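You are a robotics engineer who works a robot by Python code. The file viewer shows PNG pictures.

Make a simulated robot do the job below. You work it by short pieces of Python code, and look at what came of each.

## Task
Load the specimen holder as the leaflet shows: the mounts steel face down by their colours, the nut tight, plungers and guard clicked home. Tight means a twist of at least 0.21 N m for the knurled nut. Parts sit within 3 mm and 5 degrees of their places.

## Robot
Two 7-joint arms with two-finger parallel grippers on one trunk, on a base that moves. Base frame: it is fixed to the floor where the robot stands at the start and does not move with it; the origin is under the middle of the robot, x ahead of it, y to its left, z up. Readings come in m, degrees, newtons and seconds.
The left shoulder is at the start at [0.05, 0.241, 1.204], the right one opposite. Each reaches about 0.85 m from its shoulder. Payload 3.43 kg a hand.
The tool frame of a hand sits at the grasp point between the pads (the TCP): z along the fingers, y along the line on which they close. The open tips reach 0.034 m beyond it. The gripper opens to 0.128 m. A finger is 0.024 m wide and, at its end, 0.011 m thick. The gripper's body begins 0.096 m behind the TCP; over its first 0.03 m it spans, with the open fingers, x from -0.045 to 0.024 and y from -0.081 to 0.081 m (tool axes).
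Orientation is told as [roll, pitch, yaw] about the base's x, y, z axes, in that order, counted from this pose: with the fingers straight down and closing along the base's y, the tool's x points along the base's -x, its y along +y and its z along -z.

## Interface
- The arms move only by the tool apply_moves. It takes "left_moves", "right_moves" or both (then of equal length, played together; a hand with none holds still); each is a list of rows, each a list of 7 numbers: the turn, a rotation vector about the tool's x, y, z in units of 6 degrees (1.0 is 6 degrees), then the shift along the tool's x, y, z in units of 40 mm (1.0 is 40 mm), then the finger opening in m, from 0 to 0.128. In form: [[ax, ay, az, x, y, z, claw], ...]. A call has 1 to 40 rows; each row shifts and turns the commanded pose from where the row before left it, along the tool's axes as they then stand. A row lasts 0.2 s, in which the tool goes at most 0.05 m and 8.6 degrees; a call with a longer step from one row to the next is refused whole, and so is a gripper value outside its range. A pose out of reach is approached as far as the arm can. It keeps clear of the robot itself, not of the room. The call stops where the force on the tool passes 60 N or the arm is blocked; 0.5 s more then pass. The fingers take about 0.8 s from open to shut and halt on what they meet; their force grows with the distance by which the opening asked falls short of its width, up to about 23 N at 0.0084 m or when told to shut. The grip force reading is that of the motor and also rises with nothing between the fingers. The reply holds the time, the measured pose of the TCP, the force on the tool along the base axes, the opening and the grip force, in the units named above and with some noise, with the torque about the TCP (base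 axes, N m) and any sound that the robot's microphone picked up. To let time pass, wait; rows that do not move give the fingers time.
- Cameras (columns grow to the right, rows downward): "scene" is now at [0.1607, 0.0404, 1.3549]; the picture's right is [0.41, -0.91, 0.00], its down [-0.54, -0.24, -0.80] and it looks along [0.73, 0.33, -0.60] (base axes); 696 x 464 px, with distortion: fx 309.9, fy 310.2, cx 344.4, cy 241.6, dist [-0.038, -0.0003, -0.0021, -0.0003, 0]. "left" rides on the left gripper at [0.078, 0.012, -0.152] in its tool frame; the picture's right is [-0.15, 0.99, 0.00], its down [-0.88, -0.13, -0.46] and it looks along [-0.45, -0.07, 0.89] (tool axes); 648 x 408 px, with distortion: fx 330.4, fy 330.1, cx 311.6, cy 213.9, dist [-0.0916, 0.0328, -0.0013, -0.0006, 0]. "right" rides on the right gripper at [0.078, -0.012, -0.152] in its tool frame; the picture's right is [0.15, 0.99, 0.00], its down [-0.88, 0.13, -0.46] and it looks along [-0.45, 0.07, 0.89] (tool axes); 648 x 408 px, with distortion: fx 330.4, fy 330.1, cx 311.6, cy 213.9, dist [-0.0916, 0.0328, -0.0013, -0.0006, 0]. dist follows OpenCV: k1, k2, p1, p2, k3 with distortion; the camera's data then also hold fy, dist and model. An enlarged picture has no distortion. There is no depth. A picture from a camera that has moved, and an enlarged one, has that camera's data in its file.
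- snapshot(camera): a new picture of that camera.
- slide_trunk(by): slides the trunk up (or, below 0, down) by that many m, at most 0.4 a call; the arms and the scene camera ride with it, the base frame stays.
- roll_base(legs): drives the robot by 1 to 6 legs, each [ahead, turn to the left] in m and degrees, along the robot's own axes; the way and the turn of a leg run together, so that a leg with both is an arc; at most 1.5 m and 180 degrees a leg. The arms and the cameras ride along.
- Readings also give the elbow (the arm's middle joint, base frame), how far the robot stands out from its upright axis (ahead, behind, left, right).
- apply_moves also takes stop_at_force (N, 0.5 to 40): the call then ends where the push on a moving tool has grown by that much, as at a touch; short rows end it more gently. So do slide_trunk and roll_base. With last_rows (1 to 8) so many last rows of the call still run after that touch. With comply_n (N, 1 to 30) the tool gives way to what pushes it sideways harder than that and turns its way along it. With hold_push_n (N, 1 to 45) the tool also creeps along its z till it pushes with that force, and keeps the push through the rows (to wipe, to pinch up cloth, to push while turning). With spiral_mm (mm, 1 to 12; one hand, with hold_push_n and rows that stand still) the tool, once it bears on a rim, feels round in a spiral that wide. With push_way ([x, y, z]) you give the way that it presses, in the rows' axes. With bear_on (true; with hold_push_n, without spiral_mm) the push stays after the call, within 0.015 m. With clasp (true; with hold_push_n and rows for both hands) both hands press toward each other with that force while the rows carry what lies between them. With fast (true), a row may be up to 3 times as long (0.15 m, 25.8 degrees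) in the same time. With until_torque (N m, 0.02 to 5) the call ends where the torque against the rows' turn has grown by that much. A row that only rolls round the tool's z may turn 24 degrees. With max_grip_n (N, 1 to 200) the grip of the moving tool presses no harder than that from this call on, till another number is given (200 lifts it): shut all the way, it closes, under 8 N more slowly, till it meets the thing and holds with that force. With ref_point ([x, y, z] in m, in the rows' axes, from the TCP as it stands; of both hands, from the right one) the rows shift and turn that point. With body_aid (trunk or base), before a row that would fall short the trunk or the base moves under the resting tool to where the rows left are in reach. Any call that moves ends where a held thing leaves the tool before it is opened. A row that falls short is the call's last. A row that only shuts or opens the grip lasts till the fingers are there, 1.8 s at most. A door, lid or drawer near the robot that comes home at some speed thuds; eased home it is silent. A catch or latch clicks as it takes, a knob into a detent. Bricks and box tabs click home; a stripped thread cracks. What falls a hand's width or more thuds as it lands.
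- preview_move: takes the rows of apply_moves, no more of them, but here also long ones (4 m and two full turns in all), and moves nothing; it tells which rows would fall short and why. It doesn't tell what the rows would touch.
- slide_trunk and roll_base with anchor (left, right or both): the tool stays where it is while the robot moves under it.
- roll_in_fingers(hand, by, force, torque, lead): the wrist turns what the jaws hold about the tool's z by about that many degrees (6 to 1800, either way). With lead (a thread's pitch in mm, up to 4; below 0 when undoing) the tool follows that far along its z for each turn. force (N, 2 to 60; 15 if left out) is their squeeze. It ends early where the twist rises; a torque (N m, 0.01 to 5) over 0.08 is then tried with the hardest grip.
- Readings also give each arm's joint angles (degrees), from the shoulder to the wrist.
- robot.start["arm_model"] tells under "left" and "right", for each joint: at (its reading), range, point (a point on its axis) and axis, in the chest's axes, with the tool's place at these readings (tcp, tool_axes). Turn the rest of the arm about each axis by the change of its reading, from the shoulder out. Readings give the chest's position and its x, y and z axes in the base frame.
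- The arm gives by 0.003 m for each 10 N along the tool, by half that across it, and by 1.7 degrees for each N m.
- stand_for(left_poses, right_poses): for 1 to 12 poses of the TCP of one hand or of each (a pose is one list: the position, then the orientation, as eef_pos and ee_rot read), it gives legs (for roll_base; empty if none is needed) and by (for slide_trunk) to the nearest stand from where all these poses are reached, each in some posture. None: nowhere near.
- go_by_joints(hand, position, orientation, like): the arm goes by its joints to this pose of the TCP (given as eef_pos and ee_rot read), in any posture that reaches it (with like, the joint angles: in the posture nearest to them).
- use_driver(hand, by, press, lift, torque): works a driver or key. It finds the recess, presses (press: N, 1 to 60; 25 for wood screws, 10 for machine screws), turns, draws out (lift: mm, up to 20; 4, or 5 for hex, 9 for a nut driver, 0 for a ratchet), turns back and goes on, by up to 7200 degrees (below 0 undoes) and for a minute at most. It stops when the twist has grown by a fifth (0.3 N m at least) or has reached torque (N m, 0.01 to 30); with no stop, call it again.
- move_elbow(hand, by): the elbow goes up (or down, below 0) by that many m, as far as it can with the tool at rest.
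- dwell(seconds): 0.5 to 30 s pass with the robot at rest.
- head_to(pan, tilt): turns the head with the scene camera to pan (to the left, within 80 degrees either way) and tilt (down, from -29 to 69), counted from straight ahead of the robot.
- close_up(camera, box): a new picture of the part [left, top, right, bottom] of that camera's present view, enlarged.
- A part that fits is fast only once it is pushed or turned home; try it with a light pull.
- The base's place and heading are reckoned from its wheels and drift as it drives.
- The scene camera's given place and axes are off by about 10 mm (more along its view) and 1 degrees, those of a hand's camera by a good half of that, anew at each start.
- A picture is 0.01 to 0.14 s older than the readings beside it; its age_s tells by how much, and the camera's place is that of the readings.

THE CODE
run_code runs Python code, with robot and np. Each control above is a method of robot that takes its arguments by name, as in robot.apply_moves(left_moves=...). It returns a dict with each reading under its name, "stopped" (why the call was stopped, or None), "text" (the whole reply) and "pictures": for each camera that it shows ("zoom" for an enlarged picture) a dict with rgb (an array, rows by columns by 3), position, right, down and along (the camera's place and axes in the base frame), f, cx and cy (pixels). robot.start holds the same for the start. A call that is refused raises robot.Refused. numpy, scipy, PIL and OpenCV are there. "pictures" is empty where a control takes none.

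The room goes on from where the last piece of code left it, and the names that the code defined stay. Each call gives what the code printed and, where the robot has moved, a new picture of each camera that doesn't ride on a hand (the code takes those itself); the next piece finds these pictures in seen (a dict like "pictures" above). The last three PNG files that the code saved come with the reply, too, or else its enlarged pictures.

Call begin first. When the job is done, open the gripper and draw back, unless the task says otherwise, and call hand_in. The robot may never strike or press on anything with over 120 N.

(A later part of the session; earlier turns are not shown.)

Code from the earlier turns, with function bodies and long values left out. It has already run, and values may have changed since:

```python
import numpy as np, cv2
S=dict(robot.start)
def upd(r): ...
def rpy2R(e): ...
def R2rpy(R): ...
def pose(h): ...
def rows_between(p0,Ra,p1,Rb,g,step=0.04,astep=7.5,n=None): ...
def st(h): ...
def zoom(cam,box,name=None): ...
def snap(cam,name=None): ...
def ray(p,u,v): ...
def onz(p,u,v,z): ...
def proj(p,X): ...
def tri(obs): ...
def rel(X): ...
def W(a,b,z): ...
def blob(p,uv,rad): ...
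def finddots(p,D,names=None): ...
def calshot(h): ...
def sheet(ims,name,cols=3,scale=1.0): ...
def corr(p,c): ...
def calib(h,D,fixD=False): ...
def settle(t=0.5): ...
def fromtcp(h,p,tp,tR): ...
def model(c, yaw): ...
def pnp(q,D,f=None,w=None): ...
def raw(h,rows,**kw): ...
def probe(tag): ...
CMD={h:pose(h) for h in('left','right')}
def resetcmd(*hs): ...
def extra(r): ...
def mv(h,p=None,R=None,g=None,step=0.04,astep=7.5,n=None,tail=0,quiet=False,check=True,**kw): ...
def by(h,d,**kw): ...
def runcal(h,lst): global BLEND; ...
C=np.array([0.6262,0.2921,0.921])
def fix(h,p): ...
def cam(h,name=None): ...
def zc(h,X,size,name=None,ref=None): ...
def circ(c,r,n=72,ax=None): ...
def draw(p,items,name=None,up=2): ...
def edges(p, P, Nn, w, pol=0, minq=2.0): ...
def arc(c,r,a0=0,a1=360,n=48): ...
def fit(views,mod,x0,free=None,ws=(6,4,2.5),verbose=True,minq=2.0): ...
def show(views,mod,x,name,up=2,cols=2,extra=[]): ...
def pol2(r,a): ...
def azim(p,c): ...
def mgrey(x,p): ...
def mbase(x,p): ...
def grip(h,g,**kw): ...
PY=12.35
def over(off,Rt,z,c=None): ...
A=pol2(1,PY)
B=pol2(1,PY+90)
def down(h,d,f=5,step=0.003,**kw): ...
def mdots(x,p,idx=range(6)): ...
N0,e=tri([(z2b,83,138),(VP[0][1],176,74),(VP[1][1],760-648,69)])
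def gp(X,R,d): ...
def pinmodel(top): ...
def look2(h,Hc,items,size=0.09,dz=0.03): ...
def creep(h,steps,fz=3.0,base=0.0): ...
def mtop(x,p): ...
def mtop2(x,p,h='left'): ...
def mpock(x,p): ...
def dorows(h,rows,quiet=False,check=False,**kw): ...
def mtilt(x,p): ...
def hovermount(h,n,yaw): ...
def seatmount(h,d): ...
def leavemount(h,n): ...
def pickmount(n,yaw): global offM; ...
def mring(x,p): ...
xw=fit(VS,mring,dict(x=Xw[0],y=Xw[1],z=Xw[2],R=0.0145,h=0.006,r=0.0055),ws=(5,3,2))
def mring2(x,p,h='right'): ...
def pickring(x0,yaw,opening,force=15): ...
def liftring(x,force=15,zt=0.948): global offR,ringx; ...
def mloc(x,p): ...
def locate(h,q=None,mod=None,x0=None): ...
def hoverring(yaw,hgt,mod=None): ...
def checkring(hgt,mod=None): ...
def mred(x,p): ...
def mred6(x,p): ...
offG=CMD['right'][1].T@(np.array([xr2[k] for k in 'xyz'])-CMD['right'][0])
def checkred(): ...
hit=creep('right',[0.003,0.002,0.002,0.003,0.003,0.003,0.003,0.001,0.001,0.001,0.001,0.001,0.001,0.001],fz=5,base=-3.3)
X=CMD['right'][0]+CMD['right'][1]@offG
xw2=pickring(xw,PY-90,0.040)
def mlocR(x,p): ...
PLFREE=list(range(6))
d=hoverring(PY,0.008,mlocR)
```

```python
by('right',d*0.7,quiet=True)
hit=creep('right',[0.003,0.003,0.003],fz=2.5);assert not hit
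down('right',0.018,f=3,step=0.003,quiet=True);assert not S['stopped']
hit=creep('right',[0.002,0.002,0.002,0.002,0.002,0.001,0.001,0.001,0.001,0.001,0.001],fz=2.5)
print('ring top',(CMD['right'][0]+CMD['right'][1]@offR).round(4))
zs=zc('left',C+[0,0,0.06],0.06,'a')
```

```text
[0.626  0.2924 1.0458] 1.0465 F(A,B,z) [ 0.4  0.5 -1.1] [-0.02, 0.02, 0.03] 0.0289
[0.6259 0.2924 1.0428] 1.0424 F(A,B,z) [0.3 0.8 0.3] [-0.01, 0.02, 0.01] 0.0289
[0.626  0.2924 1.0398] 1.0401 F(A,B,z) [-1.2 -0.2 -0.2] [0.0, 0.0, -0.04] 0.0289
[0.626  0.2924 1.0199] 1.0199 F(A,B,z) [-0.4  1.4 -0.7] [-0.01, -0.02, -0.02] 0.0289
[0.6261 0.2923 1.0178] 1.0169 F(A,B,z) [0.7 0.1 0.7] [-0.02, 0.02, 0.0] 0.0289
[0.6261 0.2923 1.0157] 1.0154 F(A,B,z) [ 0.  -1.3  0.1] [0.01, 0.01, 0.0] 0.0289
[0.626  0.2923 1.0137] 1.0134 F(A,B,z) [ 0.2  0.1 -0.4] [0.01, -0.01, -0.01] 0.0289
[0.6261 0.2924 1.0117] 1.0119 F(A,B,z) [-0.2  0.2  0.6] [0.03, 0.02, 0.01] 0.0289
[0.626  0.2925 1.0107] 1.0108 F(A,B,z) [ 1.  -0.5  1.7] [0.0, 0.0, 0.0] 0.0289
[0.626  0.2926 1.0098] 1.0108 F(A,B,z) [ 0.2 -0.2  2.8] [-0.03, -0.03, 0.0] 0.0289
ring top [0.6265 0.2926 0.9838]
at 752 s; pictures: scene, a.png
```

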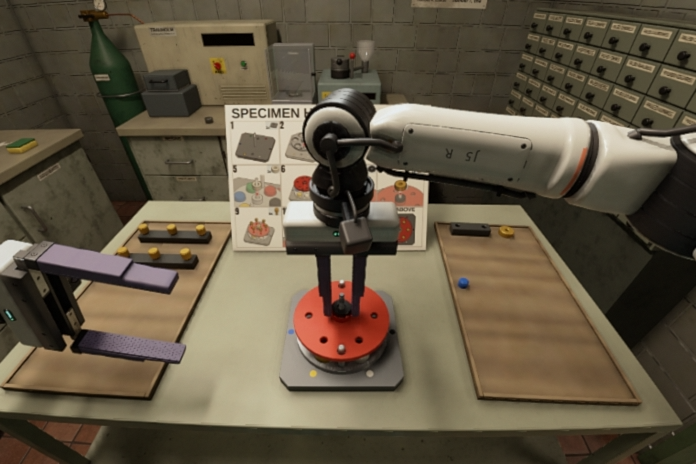

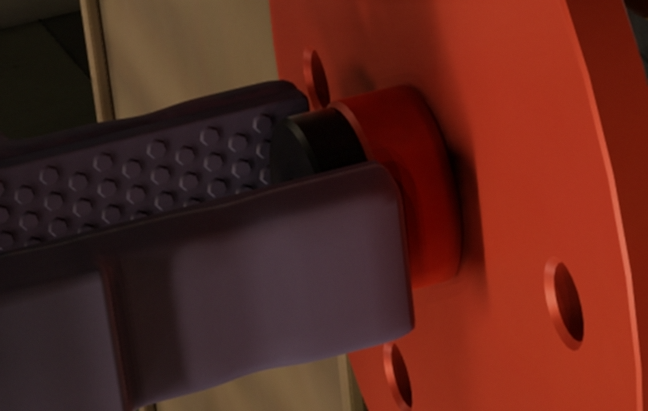

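```python
by('right',[0,0,0.0015],quiet=True)
grip('right',0.045,quiet=True)
by('right',[0,0,0.07],step=0.02,quiet=True)
zs=zc('left',C+[0,0,0.07],0.05)
mv('right',W(0.55,-0.3,1.06),[0,-10,PY-10],quiet=True)
for t in(-14,-17,-20,-23):
    R=rpy2R([0,t,PY-8]);print(t,robot.preview_move(right_moves=rows_between(*CMD['right'],gp(N0,R,0.025)+[0,0,0.03],R,0.045)+rows_between(gp(N0,R,0.025)+[0,0,0.03],R,gp(N0,R,0.025),R,0.045))['text'][:120])
RN=rpy2R([0,-22,PY-8])
mv('right',gp(N0,RN,0.034)+[0,0,0.02],RN,quiet=True);settle(1);print(S['right_joint angles'])
zn=zc('right',N0,0.08)
xn=fit([zn],mring2,dict(x=N0[0],y=N0[1],z=N0[2]-0.001,R=0.0165,h=0.012),free=['x','y','R'],ws=(12,6,3))
sheet([zs['rgb'],draw(zn,[m[0] for m in mring2(xn,zn)],up=1)],'a',2)
```

```text
-14 right hand would fall short: row 5 (row 5: joint 7 at its end (1 is at the shoulder); short by 0.019 m and 0.0 degrees; 
-17 right hand would fall short: row 6 (row 6: joint 7 at its end (1 is at the shoulder); short by 0.01 m and 0.0 degrees; a
-20 every row is in reach
-23 every row is in reach
[88.8, 32.4, -88.5, 42.1, -98.2, 69.0, -162.1]
{'x': 0.9689, 'y': -0.0228, 'z': 0.9264, 'R': 0.0161, 'h': 0.012} med 0.65 n 57
at 760 s; pictures: scene, a.png
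```

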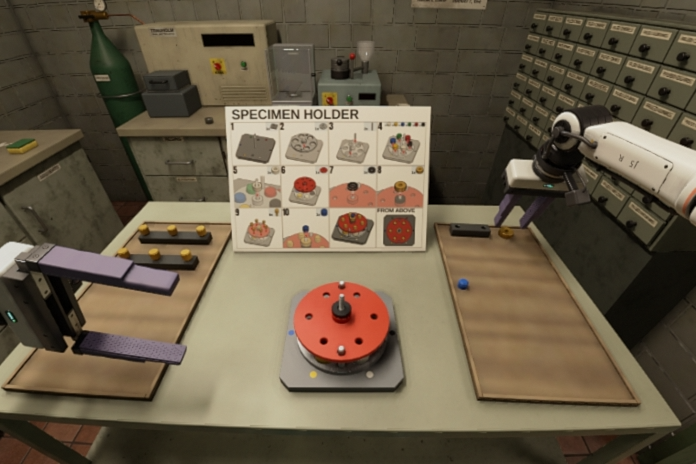

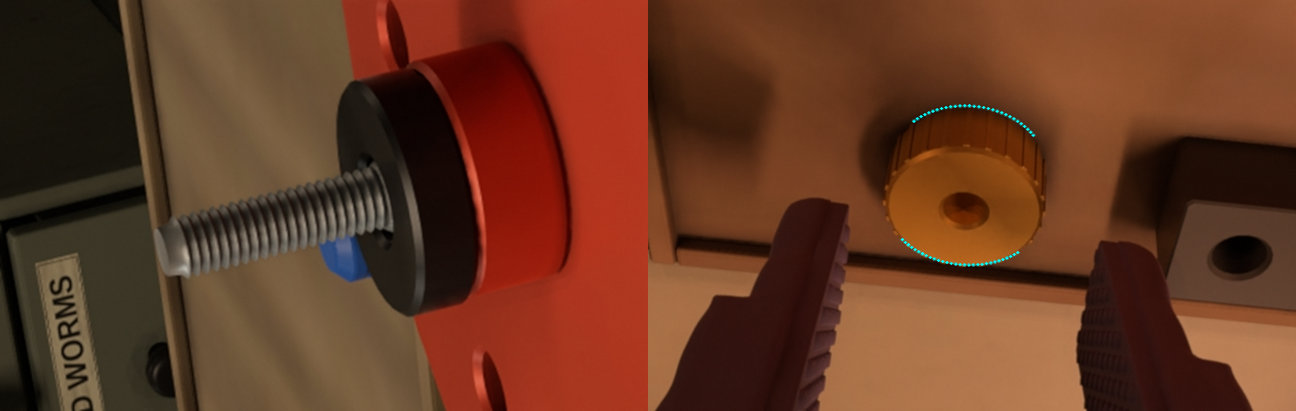

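```python
fw=pol2(1,PY-8);NX=np.array([xn['x'],xn['y'],0])
tipc=NX+0.005*fw+[0,0,0.9184]
mv('right',gp(tipc,RN,0.034)+[0,0,0.014],RN,g=0.043,step=0.01,quiet=True)
mv('right',gp(tipc,RN,0.034)+[0,0,0.003],RN,step=0.003,quiet=True,stop_at_force=3);assert not S['stopped']
hit=creep('right',[0.001]*6,fz=1.8)
by('right',[0,0,0.0013],quiet=True)
grip('right',0.0,max_grip_n=15,quiet=True);settle();st('right')
ztn=CMD['right'][0][2];offN=CMD['right'][1].T@(NX+[0,0,0.9264]-CMD['right'][0])
by('right',[0,0,0.008],step=0.004,quiet=True)
zn=zc('right',N0+[0,0,0.008],0.06,'a')
```

```text
[ 0.9614 -0.0234  0.9519] 0.952 F(A,B,z) [ 0.7  0.7 -0.4] [0.0, -0.02, 0.02] 0.043
[ 0.9614 -0.0234  0.9509] 0.9506 F(A,B,z) [-0.1 -0.1 -0.6] [-0.03, -0.01, -0.02] 0.043
[ 0.9615 -0.0233  0.9499] 0.9502 F(A,B,z) [-0.7 -0.6  0.2] [-0.04, -0.04, 0.01] 0.043
[ 0.9615 -0.0233  0.949 ] 0.9494 F(A,B,z) [-0.5 -0.6  0.2] [0.03, -0.01, 0.01] 0.0427
[ 0.9615 -0.0233  0.9481] 0.9494 F(A,B,z) [-0.6 -1.2  1.7] [0.05, -0.01, 0.01] 0.0427
[ 0.9615 -0.0233  0.9471] 0.9493 F(A,B,z) [ 1.1 -0.5  4.1] [0.06, -0.02, -0.01] 0.0426
right pos [0.9607, -0.022, 0.9491] rot [0.0, -22.2, 4.6] F [1.1, 0.2, 2.9] M [0.0, -0.02, 0.01] w 0.0313 gf 13.0 stop None t 770.0
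at 771 s; pictures: scene, a.png
```

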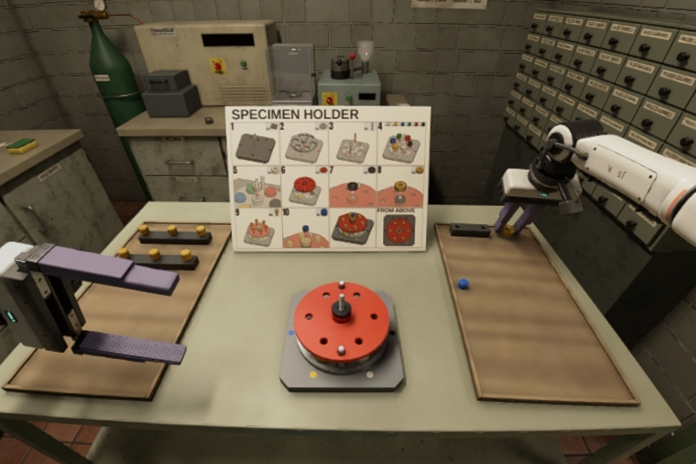

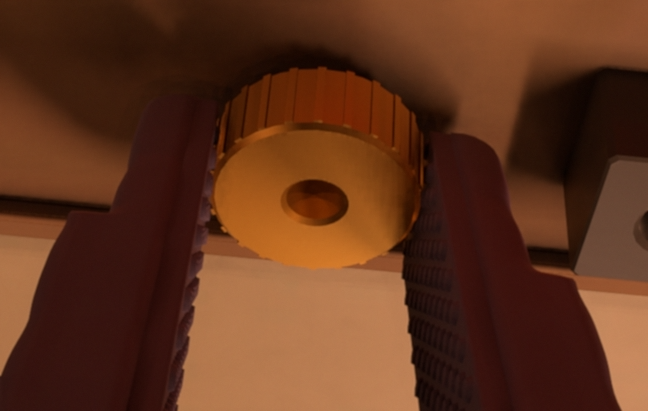

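```python
tN=W(0.50,-0.33,0.9264+0.008)
mv('right',tN-CMD['right'][1]@offN,step=0.018,quiet=True);settle();print(rel(S['right_elbow']))
hit=creep('right',[0.004,0.002,0.001,0.001,0.001,0.001,0.001],fz=1.5)
by('right',[0,0,0.001],quiet=True)
grip('right',0.046,quiet=True)
by('right',[0,0,0.04],step=0.015,quiet=True)
xn=dict(xn,x=tN[0],y=tN[1],z=0.9264)
xn2=pickring(xn,PY,0.044)
```

```text
[ 0.184 -0.523  1.198]
[ 0.7338 -0.0235  0.9523] 0.9519 F(A,B,z) [ 1.1  0.3 -1.4] [0.0, -0.02, 0.01] 0.0313
[ 0.7338 -0.0234  0.9504] 0.9507 F(A,B,z) [ 0.2 -0.6 -0.5] [-0.02, 0.0, 0.02] 0.0313
[ 0.7339 -0.0235  0.9495] 0.9508 F(A,B,z) [ 0.6  0.1 -1.5] [0.0, -0.03, 0.01] 0.0313
[ 0.734  -0.0236  0.9487] 0.9504 F(A,B,z) [-0.4 -0.1  2. ] [0.01, -0.01, -0.02] 0.0313
{'x': 0.7418, 'y': -0.023, 'z': 0.9264, 'R': 0.0161, 'h': 0.012} med 0.97 n 37
[ 0.7418 -0.023   0.9508] 0.9496 F(A,B,z) [ 0.3  0.1 -0.4] [-0.04, 0.03, 0.02] 0.0442
[ 0.7418 -0.023   0.9498] 0.9498 F(A,B,z) [ 0.3 -0.4 -0.9] [0.05, 0.0, -0.03] 0.0442
[ 0.7417 -0.0231  0.9488] 0.9485 F(A,B,z) [-0.6 -0.2  0.3] [0.0, 0.0, -0.01] 0.0442
[ 0.7416 -0.0231  0.9478] 0.9476 F(A,B,z) [0.3 0.  0.3] [-0.01, -0.01, -0.01] 0.0442
[ 0.7416 -0.0231  0.9469] 0.9477 F(A,B,z) [0.7 0.7 0. ] [-0.03, 0.0, -0.02] 0.0442
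[ 0.7415 -0.0232  0.946 ] 0.9477 F(A,B,z) [0.8 0.4 3.7] [-0.03, 0.01, 0.0] 0.0442
at 791 s; pictures: scene, p.png
```

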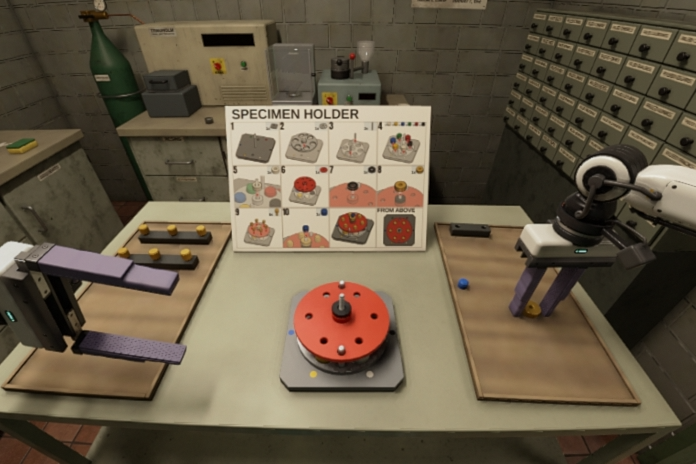

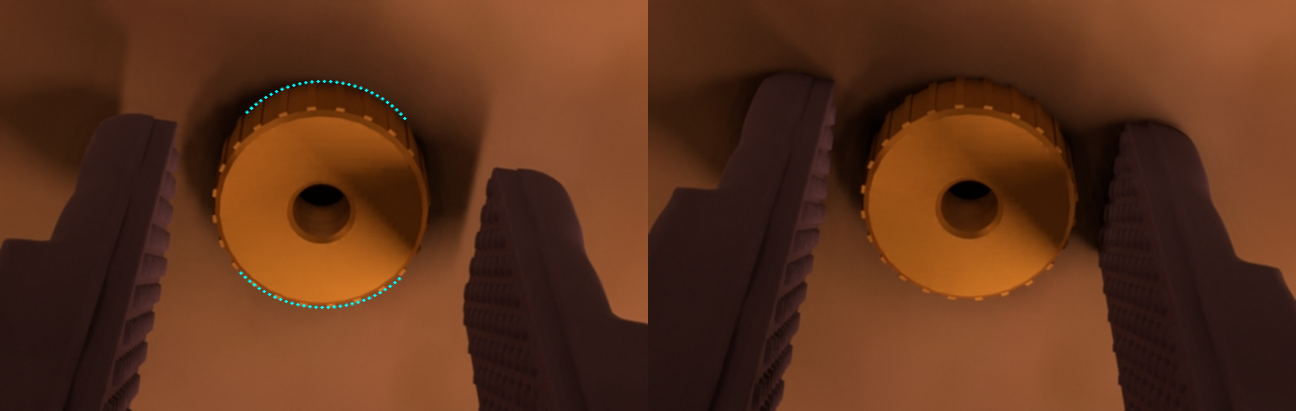

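```python
mv('right',CMD['right'][0]*[1,1,0]+[0,0,0.948],quiet=True);settle()
def mnut(x,p):
    c=np.array([x['x'],x['y'],x['z']]);az=azim(p,c)
    return [(*arc(c,x['R'],az-55,az+55,n=30),-1),(*arc(c,x['r'],n=36),1)]
z=zc('right',CMD['right'][0]-[0,0,0.021],0.045)
xt=fit([z],mnut,dict(x=CMD['right'][0][0],y=CMD['right'][0][1],z=0.9272,R=0.015,r=0.0049),free=['x','y','R','r'],ws=(7,4,3),minq=1)
print((CMD['right'][1].T@(np.array([xt[k] for k in 'xyz'])-CMD['right'][0])*1e3).round(2))
c=np.array([xt[k] for k in 'xyz'])
draw(z,[m[0] for m in mnut(xt,z)]+[circ(c-[0,0,0.013],0.016,60),circ(c-[0,0,0.001],0.016,60)],'a')
```

```text
{'x': 0.7421, 'y': -0.0232, 'z': 0.9272, 'R': 0.0152, 'r': 0.0049} med 0.47 n 60
[-0.5  -0.12 20.79]
at 792 s; pictures: scene, a.png
```

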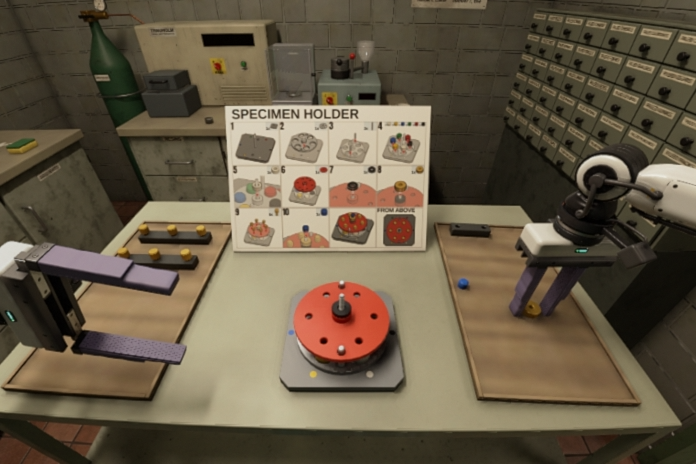

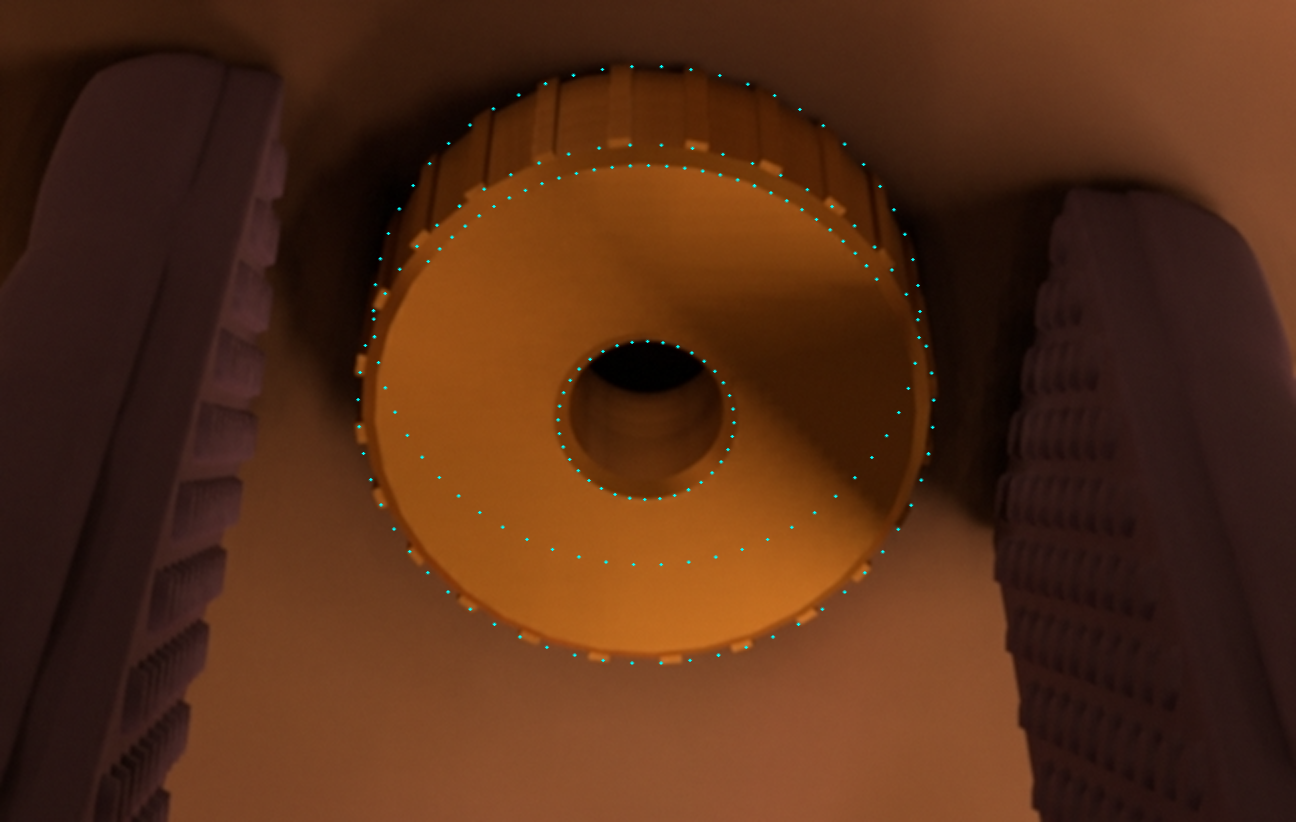

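```python
mv('right',[xt['x'],xt['y'],0.9488],quiet=True)
grip('right',0.0,max_grip_n=18,quiet=True);settle()
zg=CMD['right'][0][2]
by('right',[0,0,0.015],step=0.005,tail=2)
dzN=zg-0.9272
def nutfit(q=None):
    X=CMD['right'][0]+CMD['right'][1]@[0,0,dzN]
    z=zc('right',X,0.045,ref=q);x=fit([z],mnut,dict(xt,x=X[0],y=X[1],z=X[2]),free=['x','y'],ws=(8,4,3),minq=1)
    c=np.array([x[k] for k in 'xyz']);o=CMD['right'][1].T@(c-CMD['right'][0]);print('nut off',(o*1e3).round(2))
    return c,o,z,x
c,offR,z,x=nutfit()
R=rpy2R([0,0,PY+40])
mv('right',CMD['right'][0]*[1,1,0]+[0,0,1.0],step=0.015,quiet=True)
mv('right',over(offR,R,1.012+0.014+0.012,C-0.14*B),[0,0,PY+10],step=0.018,astep=5,quiet=True)
mv('right',over(offR,R,1.012+0.014+0.012),R,step=0.018,astep=5,quiet=True)
mv('right',over(offR,R,1.012+0.014+0.004),R,step=0.005,quiet=True);settle();st('right');print(S['right_joint angles'])
def checknut():
    q=cam('right');xl,im=locate('right',q,mlocR);c,o,z,x=nutfit(q)
    d=np.array([xl['x'],xl['y'],0])-c*[1,1,0];print('corr mm A,B',round(d@A*1e3,2),round(d@B*1e3,2))
    pt=np.array([xl['x'],xl['y'],xl['z']+0.091])
    zs=zc('left',C+[0,0,0.09],0.05)
    ax=[C+[0,0,k] for k in np.arange(0.06,0.115,0.003)]
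    sheet([im,draw(z,[m[0] for m in mnut(x,z)]+[circ(pt,0.0032,20)],up=1),draw(zs,[ax,circ(np.r_[C[:2],c[2]-0.013],0.016,40)],up=1),zc('scene',C+[0,0,0.09],0.07)['rgb']],'a',2)
    return d
d=checknut()
```

```text
right pos [0.7414, -0.0239, 0.9636] rot [0.1, -0.2, 12.3] F [-0.4, 0.1, -0.1] M [0.0, -0.01, 0.02] w 0.0309 gf 17.6 stop None t 796.1
{'x': 0.7418, 'y': -0.0235, 'z': 0.9422, 'R': 0.0152, 'r': 0.0049} med 0.49 n 51
nut off [ 0.33 -0.19 21.62]
  >> ['stopped in row 3 (right hand): the held thing left the tool; the commanded pose is now the measured one']
Traceback (most recent call last):
  File "code90", line 14, in <module>
    mv('right',CMD['right'][0]*[1,1,0]+[0,0,1.0],step=0.015,quiet=True)
    ~~^^^^^^^^^^^^^^^^^^^^^^^^^^^^^^^^^^^^^^^^^^^^^^^^^^^^^^^^^^^^^^^^^
  File "code20", line 38, in mv
    return dorows(h,rows,quiet,check,**kw)
  File "code56", line 5, in dorows
    if r['stopped'] and (not any(k in kw for k in('stop_at_force','until_torque','spiral_mm')) or 'left the tool' in r['stopped']): raise RuntimeError('STOPPED '+r['stopped'])
                                                                                                                                    ^^^^^^^^^^^^^^^^^^^^^^^^^^^^^^^^^^^^^^^^^^^
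RuntimeError: STOPPED stopped in row 3 (right hand): the held thing left the tool; the commanded pose is now the measured one
at 798 s; pictures: scene, 1407_zoom.png
```

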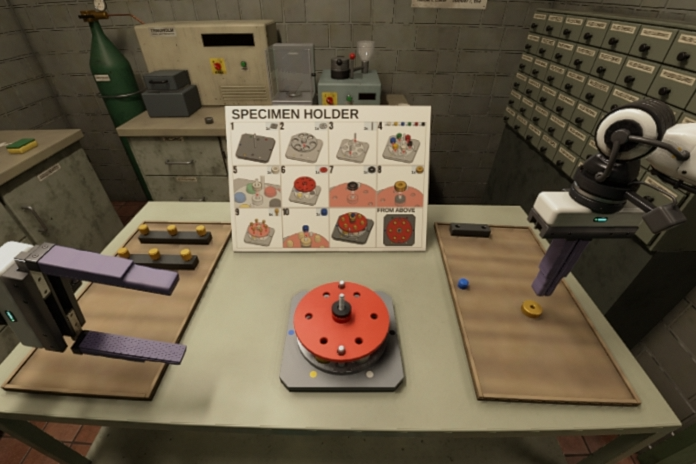

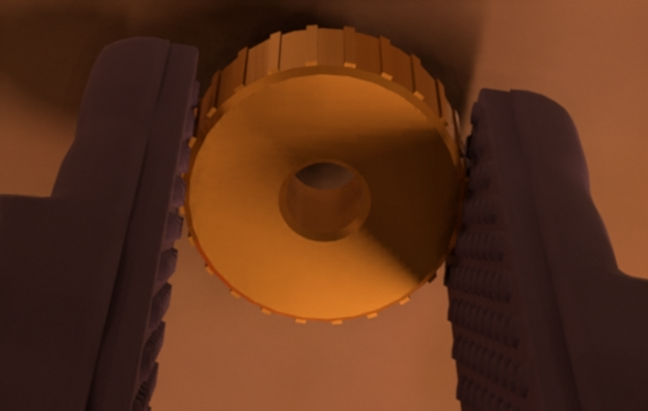

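```python
st('right')
grip('right',0.05,quiet=True);settle()
for k in range(3):
    by('right',[0,0,0.002*(-1)**k],quiet=True)
settle()
q=cam('right');z=zc('right',[xt['x'],xt['y'],0.927],0.07,'a',ref=q)
x=fit([z],mnut,xt,free=['x','y'],ws=(25,15,8,4,3),minq=1)
draw(z,[m[0] for m in mnut(x,z)],'a')
```

```text
right pos [0.7428, -0.0227, 0.9999] rot [0.1, -0.3, 12.3] F [0.2, 0.9, -0.2] M [-0.01, -0.04, -0.02] w 0.0019 gf 0.2 stop stopped in row 3 (right hand): the held thing left the tool; the commanded pose is now the measured one t 797.9
{'x': 0.7428, 'y': -0.0257, 'z': 0.9272, 'R': 0.0152, 'r': 0.0049} med 0.41 n 62
at 802 s; pictures: scene, a.png
```

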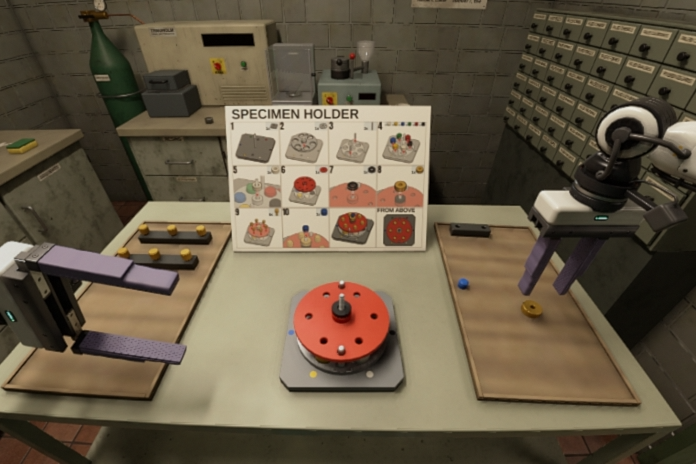

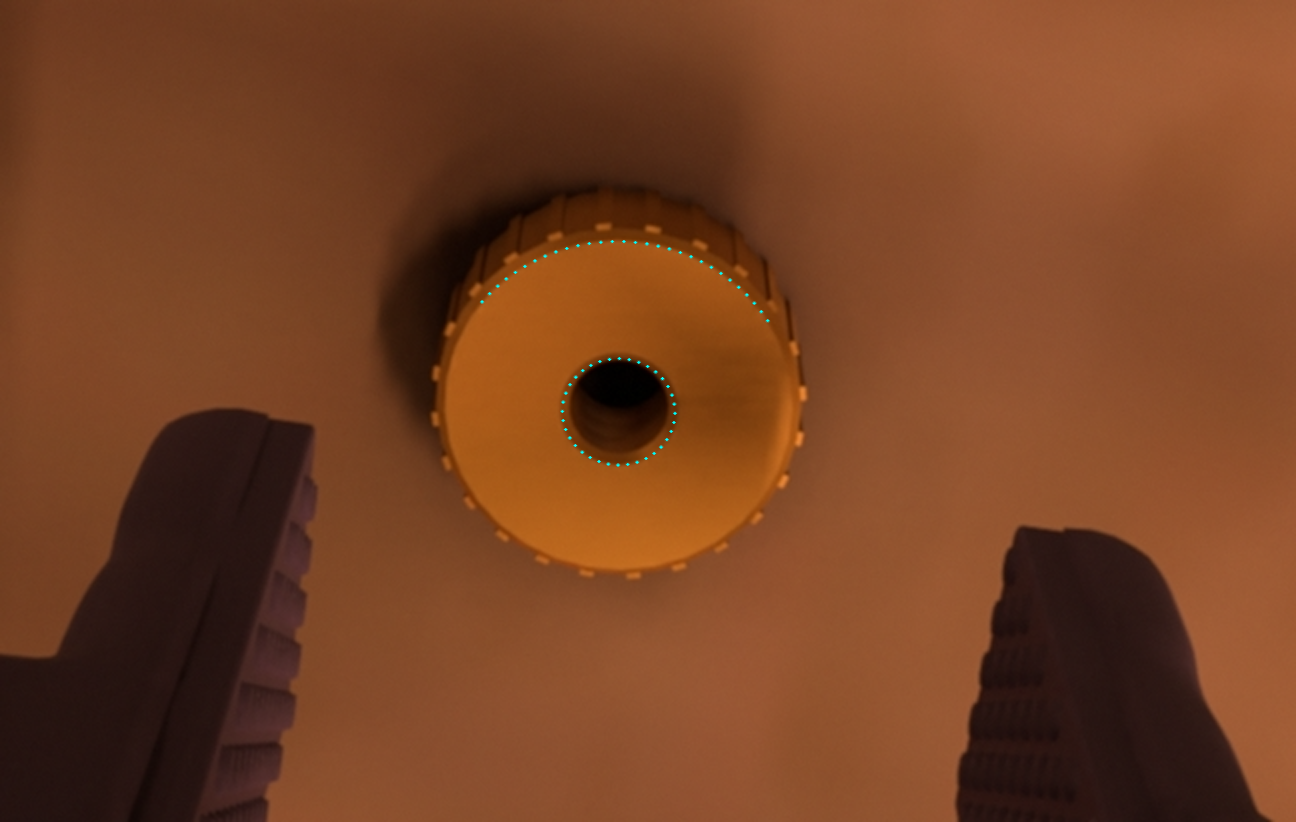

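```python
def regripnut(x,force,zt=0.9478):
    global dzN,xt
    R=rpy2R([0,0,PY])
    mv('right',[x['x'],x['y'],0.966],R,g=0.046,step=0.012,quiet=True)
    mv('right',[x['x'],x['y'],0.951],R,step=0.004,quiet=True,stop_at_force=3);assert not S['stopped']
    mv('right',[x['x'],x['y'],zt],R,quiet=True);settle()
    z=zc('right',CMD['right'][0]-[0,0,0.021],0.045)
    xt=fit([z],mnut,dict(xt,x=CMD['right'][0][0],y=CMD['right'][0][1],z=0.9272),free=['x','y'],ws=(12,6,3),minq=1,verbose=False)
    mv('right',[xt['x'],xt['y'],zt],R,quiet=True)
    grip('right',0.0,max_grip_n=force,quiet=True);settle();st('right')
    dzN=zt-0.9272
def nutfit(q=None,pr=True):
    X=CMD['right'][0]+CMD['right'][1]@[0,0,dzN]
    z=zc('right',X,0.045,ref=q);x=fit([z],mnut,dict(xt,x=X[0],y=X[1],z=X[2]),free=['x','y'],ws=(8,4,3),minq=1,verbose=False)
    c=np.array([x[k] for k in 'xyz']);o=CMD['right'][1].T@(c-CMD['right'][0])
    if pr:print('nut off',(o*1e3).round(2),S['right_grip_width'],S['right_gripper_force'],S['right_contact_force'],S['clock'])
    return c,o,z,x
regripnut(x,18)
ims=[nutfit()[2]['rgb']]
by('right',[0,0,0.003],quiet=True);ims.append(nutfit()[2]['rgb'])
for i in range(6):
    settle(2);nutfit()
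for i in range(6):
    by('right',0.04*A*(-1)**(i+1),step=0.018,quiet=True);z=nutfit()[2]
ims.append(z['rgb']);sheet(ims,'a',2)
```

```text
right pos [0.7432, -0.027, 0.9481] rot [0.0, 0.0, 12.3] F [-0.1, 0.2, 0.4] M [0.03, 0.01, -0.04] w 0.0307 gf 17.5 stop None t 807.4
nut off [ 0.8  -0.16 20.6 ] 0.0307 17.5 [-0.1, 0.2, 0.4] 807.4
nut off [ 0.8  -0.17 20.6 ] 0.0307 16.9 [-0.7, -0.1, -0.9] 808.2
nut off [ 0.8  -0.16 20.6 ] 0.0307 18.0 [-0.1, -0.6, -0.7] 810.2
nut off [ 0.8  -0.18 20.6 ] 0.0307 16.8 [0.0, -0.9, -0.5] 812.2
nut off [ 0.8  -0.17 20.6 ] 0.0307 17.6 [-0.2, -0.3, -0.9] 814.2
nut off [ 0.8  -0.16 20.6 ] 0.0307 17.2 [-0.6, -0.4, 0.5] 816.2
nut off [ 0.8  -0.17 20.6 ] 0.0307 17.8 [0.8, 0.6, -0.7] 818.2
nut off [ 0.8  -0.15 20.6 ] 0.0307 17.7 [0.1, 0.1, -1.1] 820.2
nut off [ 0.8  -0.15 20.6 ] 0.0307 17.2 [0.8, -0.7, -0.9] 821.3
nut off [ 0.8  -0.17 20.6 ] 0.0307 17.3 [0.4, 0.0, -1.0] 822.3
nut off [ 0.8  -0.15 20.6 ] 0.0307 17.0 [0.1, -1.0, -0.9] 823.4
nut off [ 0.8  -0.16 20.6 ] 0.0307 17.4 [0.6, 0.2, 0.5] 824.5
nut off [ 0.8  -0.16 20.6 ] 0.0307 17.5 [0.5, -0.7, -1.1] 825.5
nut off [ 0.79 -0.17 20.6 ] 0.0307 17.7 [-0.8, 0.1, -0.9] 826.6
at 827 s; pictures: scene, a.png
```

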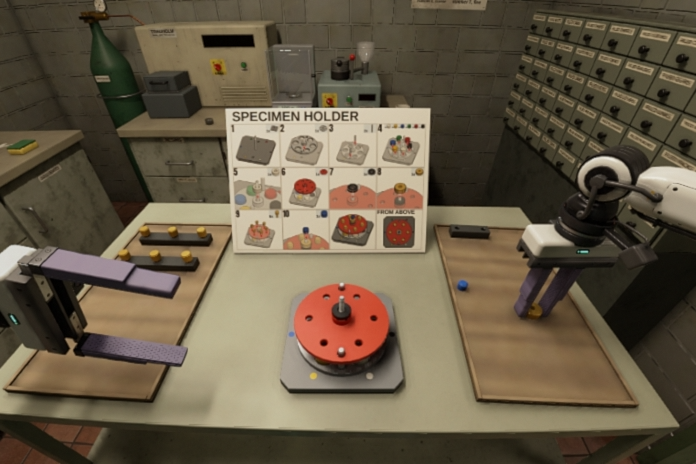

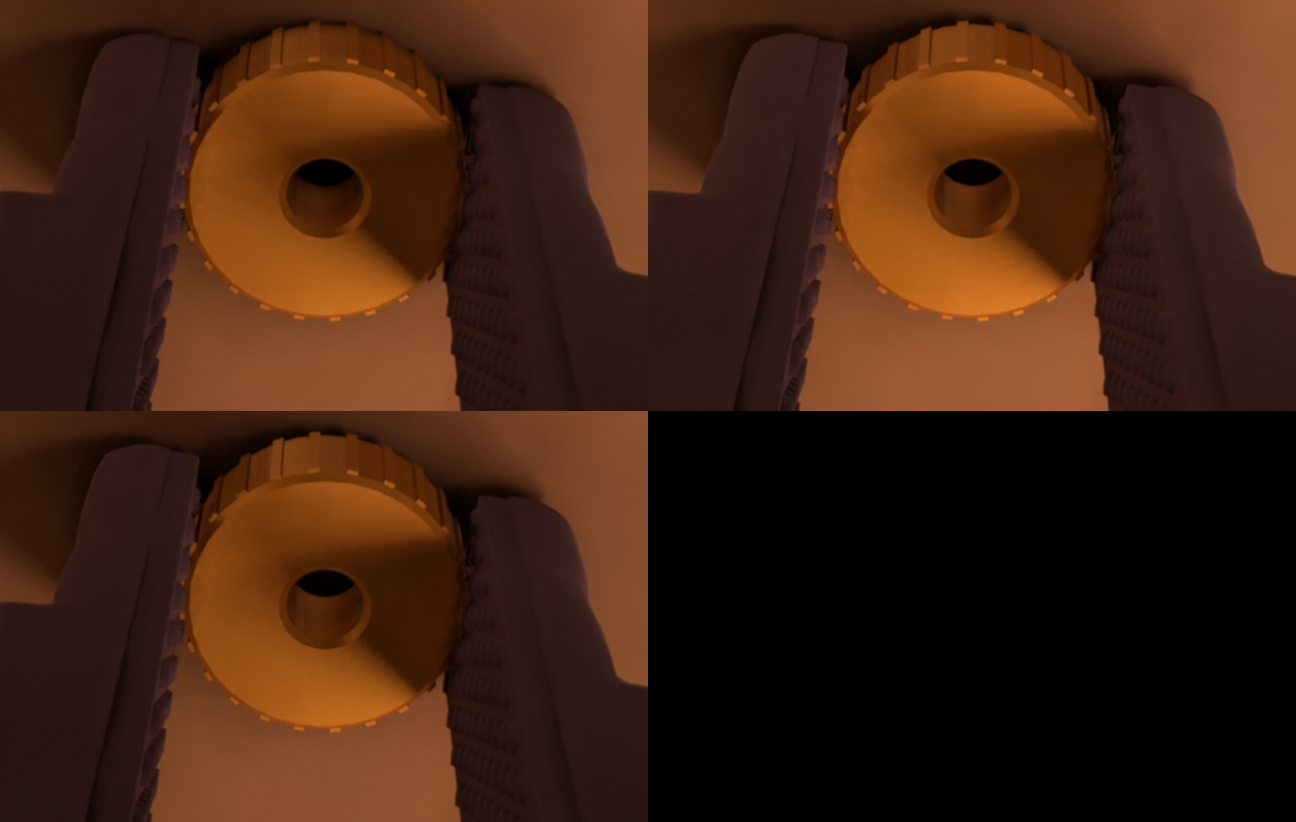

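```python
dzN=0.0215
c,offR,z,x=nutfit()
R=rpy2R([0,0,PY+40])
by('right',[0,0,0.012],step=0.004,quiet=True)
mv('right',over(offR,R,0.943,C-0.135*B),[0,0,PY+20],step=0.012,astep=4,quiet=True)
mv('right',over(offR,R,0.995,C-0.125*B),[0,0,PY+30],step=0.008,astep=4,quiet=True)
mv('right',over(offR,R,1.000,C-0.045*B),[0,0,PY+40],step=0.008,astep=4,quiet=True)
mv('right',over(offR,R,1.012+0.014+0.007,C-0.04*B),R,step=0.006,astep=4,quiet=True)
mv('right',over(offR,R,1.012+0.014+0.007),R,step=0.008,quiet=True)
mv('right',over(offR,R,1.012+0.014+0.004),R,step=0.005,quiet=True);settle();st('right');print(S['right_joint angles'])
def checknut():
    q=cam('right');xl,im=locate('right',q,mlocR);c,o,z,x=nutfit(q)
    d=np.array([xl['x'],xl['y'],0])-c*[1,1,0];print('corr mm A,B',round(d@A*1e3,2),round(d@B*1e3,2))
    pt=np.array([xl['x'],xl['y'],xl['z']+0.091])
    zs=zc('left',C+[0,0,0.09],0.05)
    ax=[C+[0,0,k] for k in np.arange(0.06,0.115,0.003)]
    sheet([im,draw(z,[m[0] for m in mnut(x,z)]+[circ(pt,0.0032,20)],up=1),draw(zs,[ax,circ(np.r_[C[:2],c[2]-0.013],0.016,40)],up=1),zc('scene',C+[0,0,0.09],0.07)['rgb']],'a',2)
    return d
d=checknut()
```

```text
nut off [ 0.42 -0.17 21.5 ] 0.0307 17.7 [-0.8, 0.1, -0.9] 826.6
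  >> ['stopped in row 11 (right hand): the held thing left the tool; the commanded pose is now the measured one']
Traceback (most recent call last):
  File "code93", line 6, in <module>
    mv('right',over(offR,R,0.943,C-0.135*B),[0,0,PY+20],step=0.012,astep=4,quiet=True)
    ~~^^^^^^^^^^^^^^^^^^^^^^^^^^^^^^^^^^^^^^^^^^^^^^^^^^^^^^^^^^^^^^^^^^^^^^^^^^^^^^^^
  File "code20", line 38, in mv
    return dorows(h,rows,quiet,check,**kw)
  File "code56", line 5, in dorows
    if r['stopped'] and (not any(k in kw for k in('stop_at_force','until_torque','spiral_mm')) or 'left the tool' in r['stopped']): raise RuntimeError('STOPPED '+r['stopped'])
                                                                                                                                    ^^^^^^^^^^^^^^^^^^^^^^^^^^^^^^^^^^^^^^^^^^^
RuntimeError: STOPPED stopped in row 11 (right hand): the held thing left the tool; the commanded pose is now the measured one
at 830 s; pictures: scene, 1486_zoom.png
```

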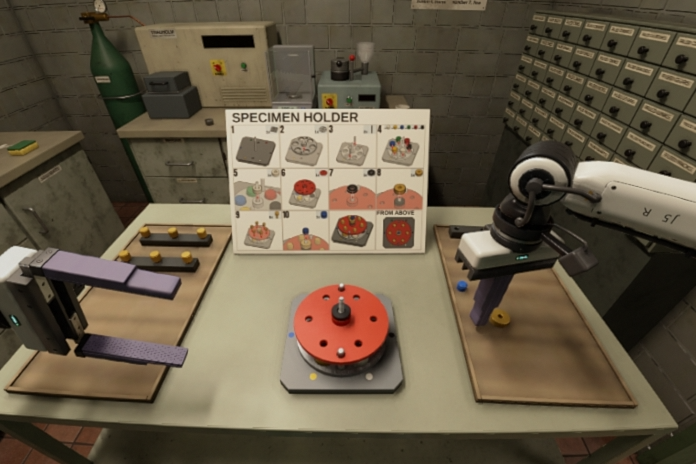

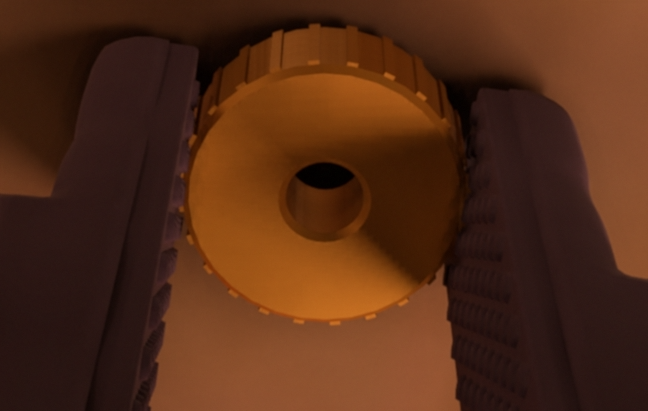

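```python
st('right')
by('right',[0,0,0.04],step=0.02,quiet=True,g=0.06)
qs=fix('scene',snap('scene'));Xn=onz(qs,500,316,0.9272);print(rel(Xn))
RT=rpy2R([0,-12,PY+20])
mv('right',gp(Xn,RT,0.034)+[0,0,0.03],RT,quiet=True);settle()
for k in range(4):by('right',[0,0,0.002*(-1)**k],quiet=True)
settle()
q=cam('right');z=zc('right',Xn,0.07,ref=q)
x=fit([z],mnut,dict(xt,x=Xn[0],y=Xn[1]),free=['x','y'],ws=(25,15,8,4,3),minq=1)
draw(z,[m[0] for m in mnut(x,z)],'a')
```

```text
right pos [0.6972, 0.0735, 0.9633] rot [0.0, 0.1, 23.2] F [0.4, -0.4, -1.1] M [0.0, 0.0, -0.01] w 0.0001 gf 16.0 stop stopped in row 11 (right hand): the held thing left the tool; the commanded pose is now the measured one t 830.3
[ 0.488 -0.273  0.927]
{'x': 0.7166, 'y': 0.0309, 'z': 0.9272, 'R': 0.0152, 'r': 0.0049} med 0.27 n 66
at 835 s; pictures: scene, a.png
```

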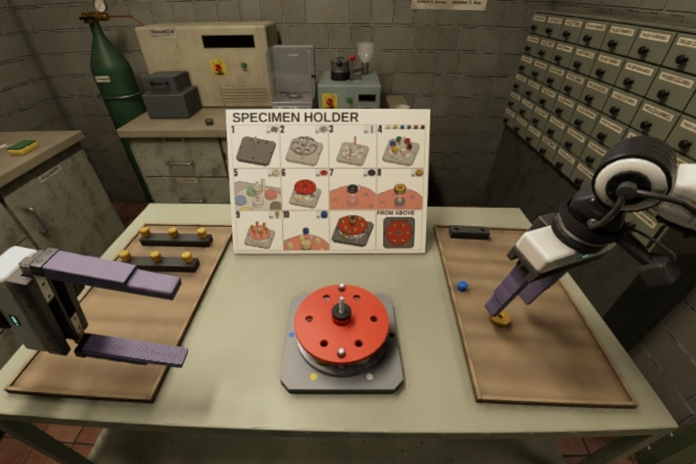

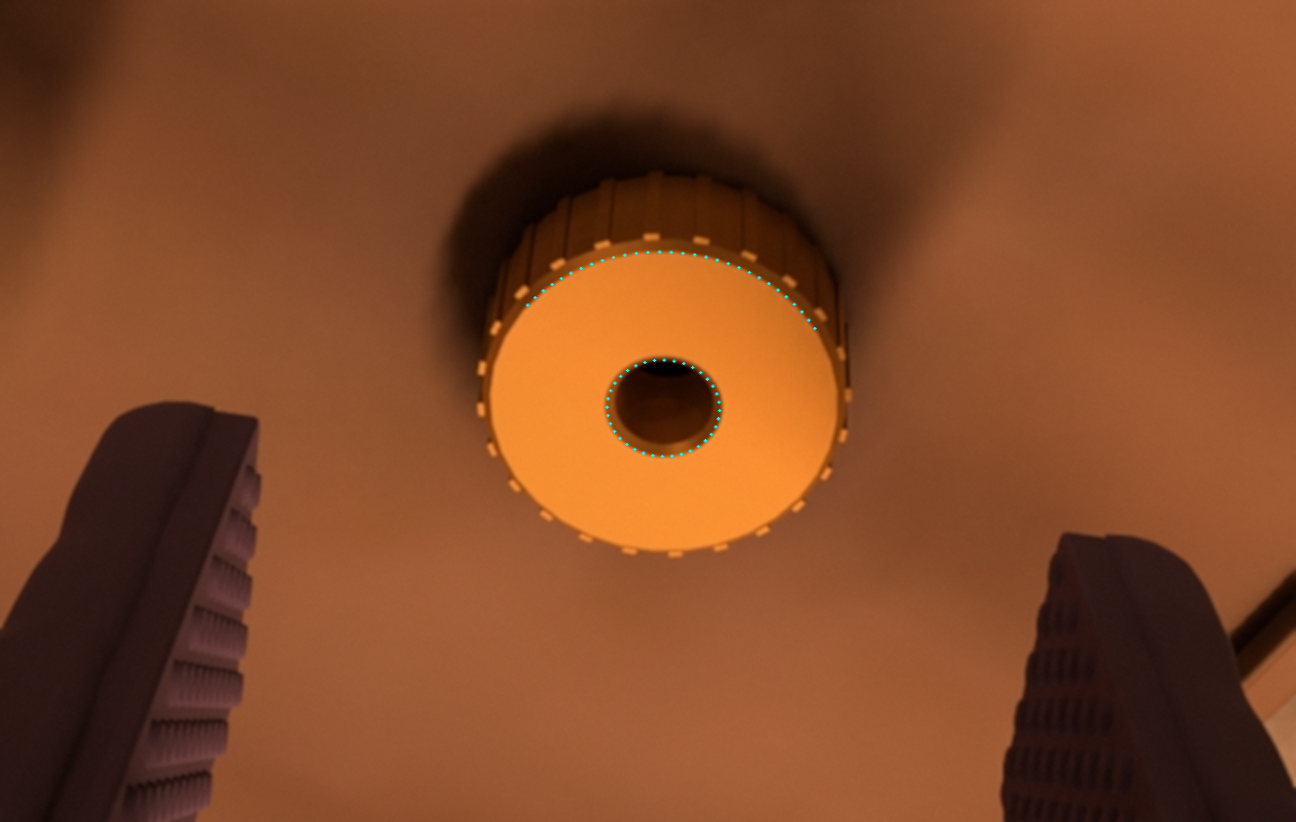

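```python
TILT=-8;RT=rpy2R([0,TILT,PY+20]);fw=pol2(1,PY+20)
NX=np.array([x['x'],x['y'],0]);tipc=NX+0.003*fw+[0,0,0.9132+0.012*np.sin(np.radians(-TILT))]
mv('right',gp(tipc,RT,0.034)+[0,0,0.017],RT,g=0.045,step=0.01,quiet=True)
mv('right',gp(tipc,RT,0.034)+[0,0,0.003],RT,step=0.003,quiet=True,stop_at_force=3);assert not S['stopped']
hit=creep('right',[0.001]*7,fz=1.8)
F=S['right_contact_force'][2]
by('right',[0,0,F*0.0003+0.0005],quiet=True)
grip('right',0.0,max_grip_n=10,quiet=True);settle();st('right')
offR=CMD['right'][1].T@(NX+[0,0,CMD['right'][0][2]-0.034*np.cos(np.radians(TILT))-0.012*np.sin(np.radians(-TILT))-0.0005+0.014]-CMD['right'][0])
def nutfit(q=None,pr=True):
    X=CMD['right'][0]+CMD['right'][1]@offR
    z=zc('right',X,0.045,ref=q);x=fit([z],mnut,dict(xt,x=X[0],y=X[1],z=X[2]),free=['x','y'],ws=(10,4,3),minq=1,verbose=False)
    c=np.array([x[k] for k in 'xyz']);o=CMD['right'][1].T@(c-CMD['right'][0])
    if pr:print('nut off',(o*1e3).round(2),S['right_grip_width'],S['right_gripper_force'],S['right_contact_force'],S['clock'])
    return c,o,z,x
by('right',[0,0,0.003],quiet=True)
c,offR,z,x=nutfit()
for i in range(16):
    by('right',-0.09*B*(-1)**i,step=0.015,quiet=True)
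    if i%4==3:c,o,z,x=nutfit()
draw(z,[m[0] for m in mnut(x,z)],'a',up=1)
```

```text
[0.715  0.03   0.9507] 0.9516 F(A,B,z) [ 0.4 -0.1  0.5] [-0.01, -0.01, 0.02] 0.0455
[0.7149 0.03   0.9496] 0.9493 F(A,B,z) [-0.3 -0.  -0.3] [0.01, -0.02, 0.01] 0.0455
[0.7149 0.03   0.9487] 0.9495 F(A,B,z) [-0.1  0.3  0.6] [-0.01, 0.0, 0.01] 0.0455
[0.7149 0.03   0.9478] 0.9492 F(A,B,z) [-0.1  0.5  2.1] [0.03, 0.03, -0.01] 0.0456
right pos [0.7147, 0.0301, 0.9492] rot [0.0, -8.1, 32.3] F [0.6, -0.4, -0.1] M [0.04, -0.01, 0.0] w 0.0312 gf 9.0 stop None t 843.9
nut off [ 1.49 -0.09 21.85] 0.0312 9.1 [-0.1, 0.5, -0.5] 844.5
nut off [ 1.46 -0.12 21.85] 0.0312 8.9 [0.4, 0.9, -1.7] 850.9
nut off [ 1.47 -0.13 21.85] 0.0312 8.9 [-0.7, 1.0, -0.7] 857.3
nut off [ 1.47 -0.14 21.85] 0.0312 9.1 [0.6, -0.5, -0.8] 863.9
nut off [ 1.48 -0.09 21.85] 0.0312 9.3 [0.3, 0.9, -0.8] 870.3
at 870 s; pictures: scene, a.png
```

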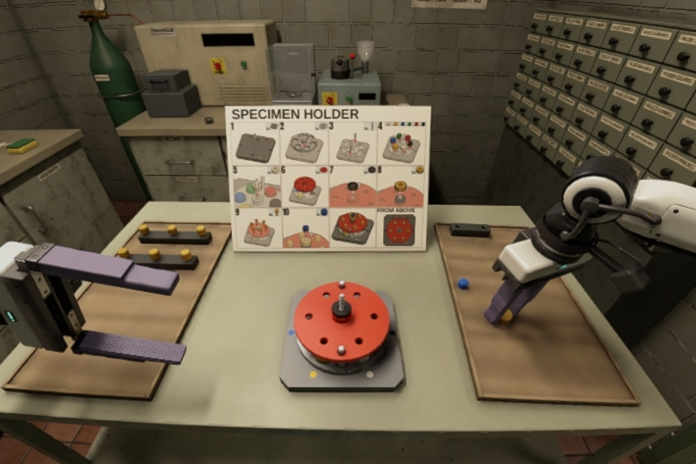

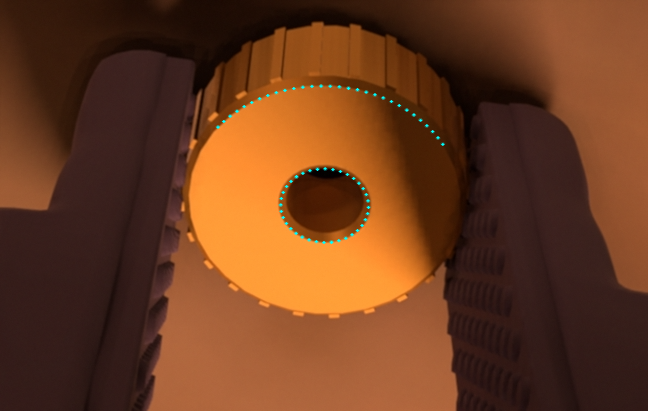

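```python
R=rpy2R([0,TILT,PY+40])
by('right',[0,0,0.012],step=0.004,quiet=True)
mv('right',over(offR,R,0.943,C-0.135*B),R,step=0.012,astep=4,quiet=True)
mv('right',over(offR,R,0.995,C-0.125*B),R,step=0.008,astep=4,quiet=True)
mv('right',over(offR,R,1.000,C-0.055*B),R,step=0.008,astep=4,quiet=True)
mv('right',over(offR,R,1.012+0.014+0.007,C-0.045*B),R,step=0.006,astep=4,quiet=True)
mv('right',over(offR,R,1.012+0.014+0.007),R,step=0.008,quiet=True)
mv('right',over(offR,R,1.012+0.014+0.004),R,step=0.005,quiet=True);settle();st('right');print(S['right_joint angles'])
def checknut():
    q=cam('right');xl,im=locate('right',q,mlocR);c,o,z,x=nutfit(q)
    d=np.array([xl['x'],xl['y'],0])-c*[1,1,0];print('corr mm A,B',round(d@A*1e3,2),round(d@B*1e3,2))
    pt=np.array([xl['x'],xl['y'],xl['z']+0.091])
    zs=zc('left',C+[0,0,0.09],0.05)
    ax=[C+[0,0,k] for k in np.arange(0.06,0.115,0.003)]
    sheet([im,draw(z,[m[0] for m in mnut(x,z)]+[circ(pt,0.0032,20)],up=1),draw(zs,[ax,circ(np.r_[C[:2],c[2]-0.013],0.016,40)],up=1),zc('scene',C+[0,0,0.09],0.07)['rgb']],'a',2)
    return d
d=checknut()
```

```text
right pos [0.626, 0.2907, 1.0501] rot [0.4, -7.9, 52.2] F [-0.2, -0.7, -0.1] M [0.0, 0.01, 0.0] w 0.0312 gf 8.6 stop None t 882.4
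[96.3, 16.2, -82.2, 94.7, -87.8, 92.6, -141.7]
{'x': 0.6261, 'y': 0.2934, 'z': 0.9215, 'yaw': 12.8549} med 0.33 n 192
nut off [ 1.85 -0.16 21.8 ] 0.0312 8.6 [-0.2, -0.7, -0.1] 882.4
corr mm A,B 0.34 1.57
at 882 s; pictures: scene, a.png
```

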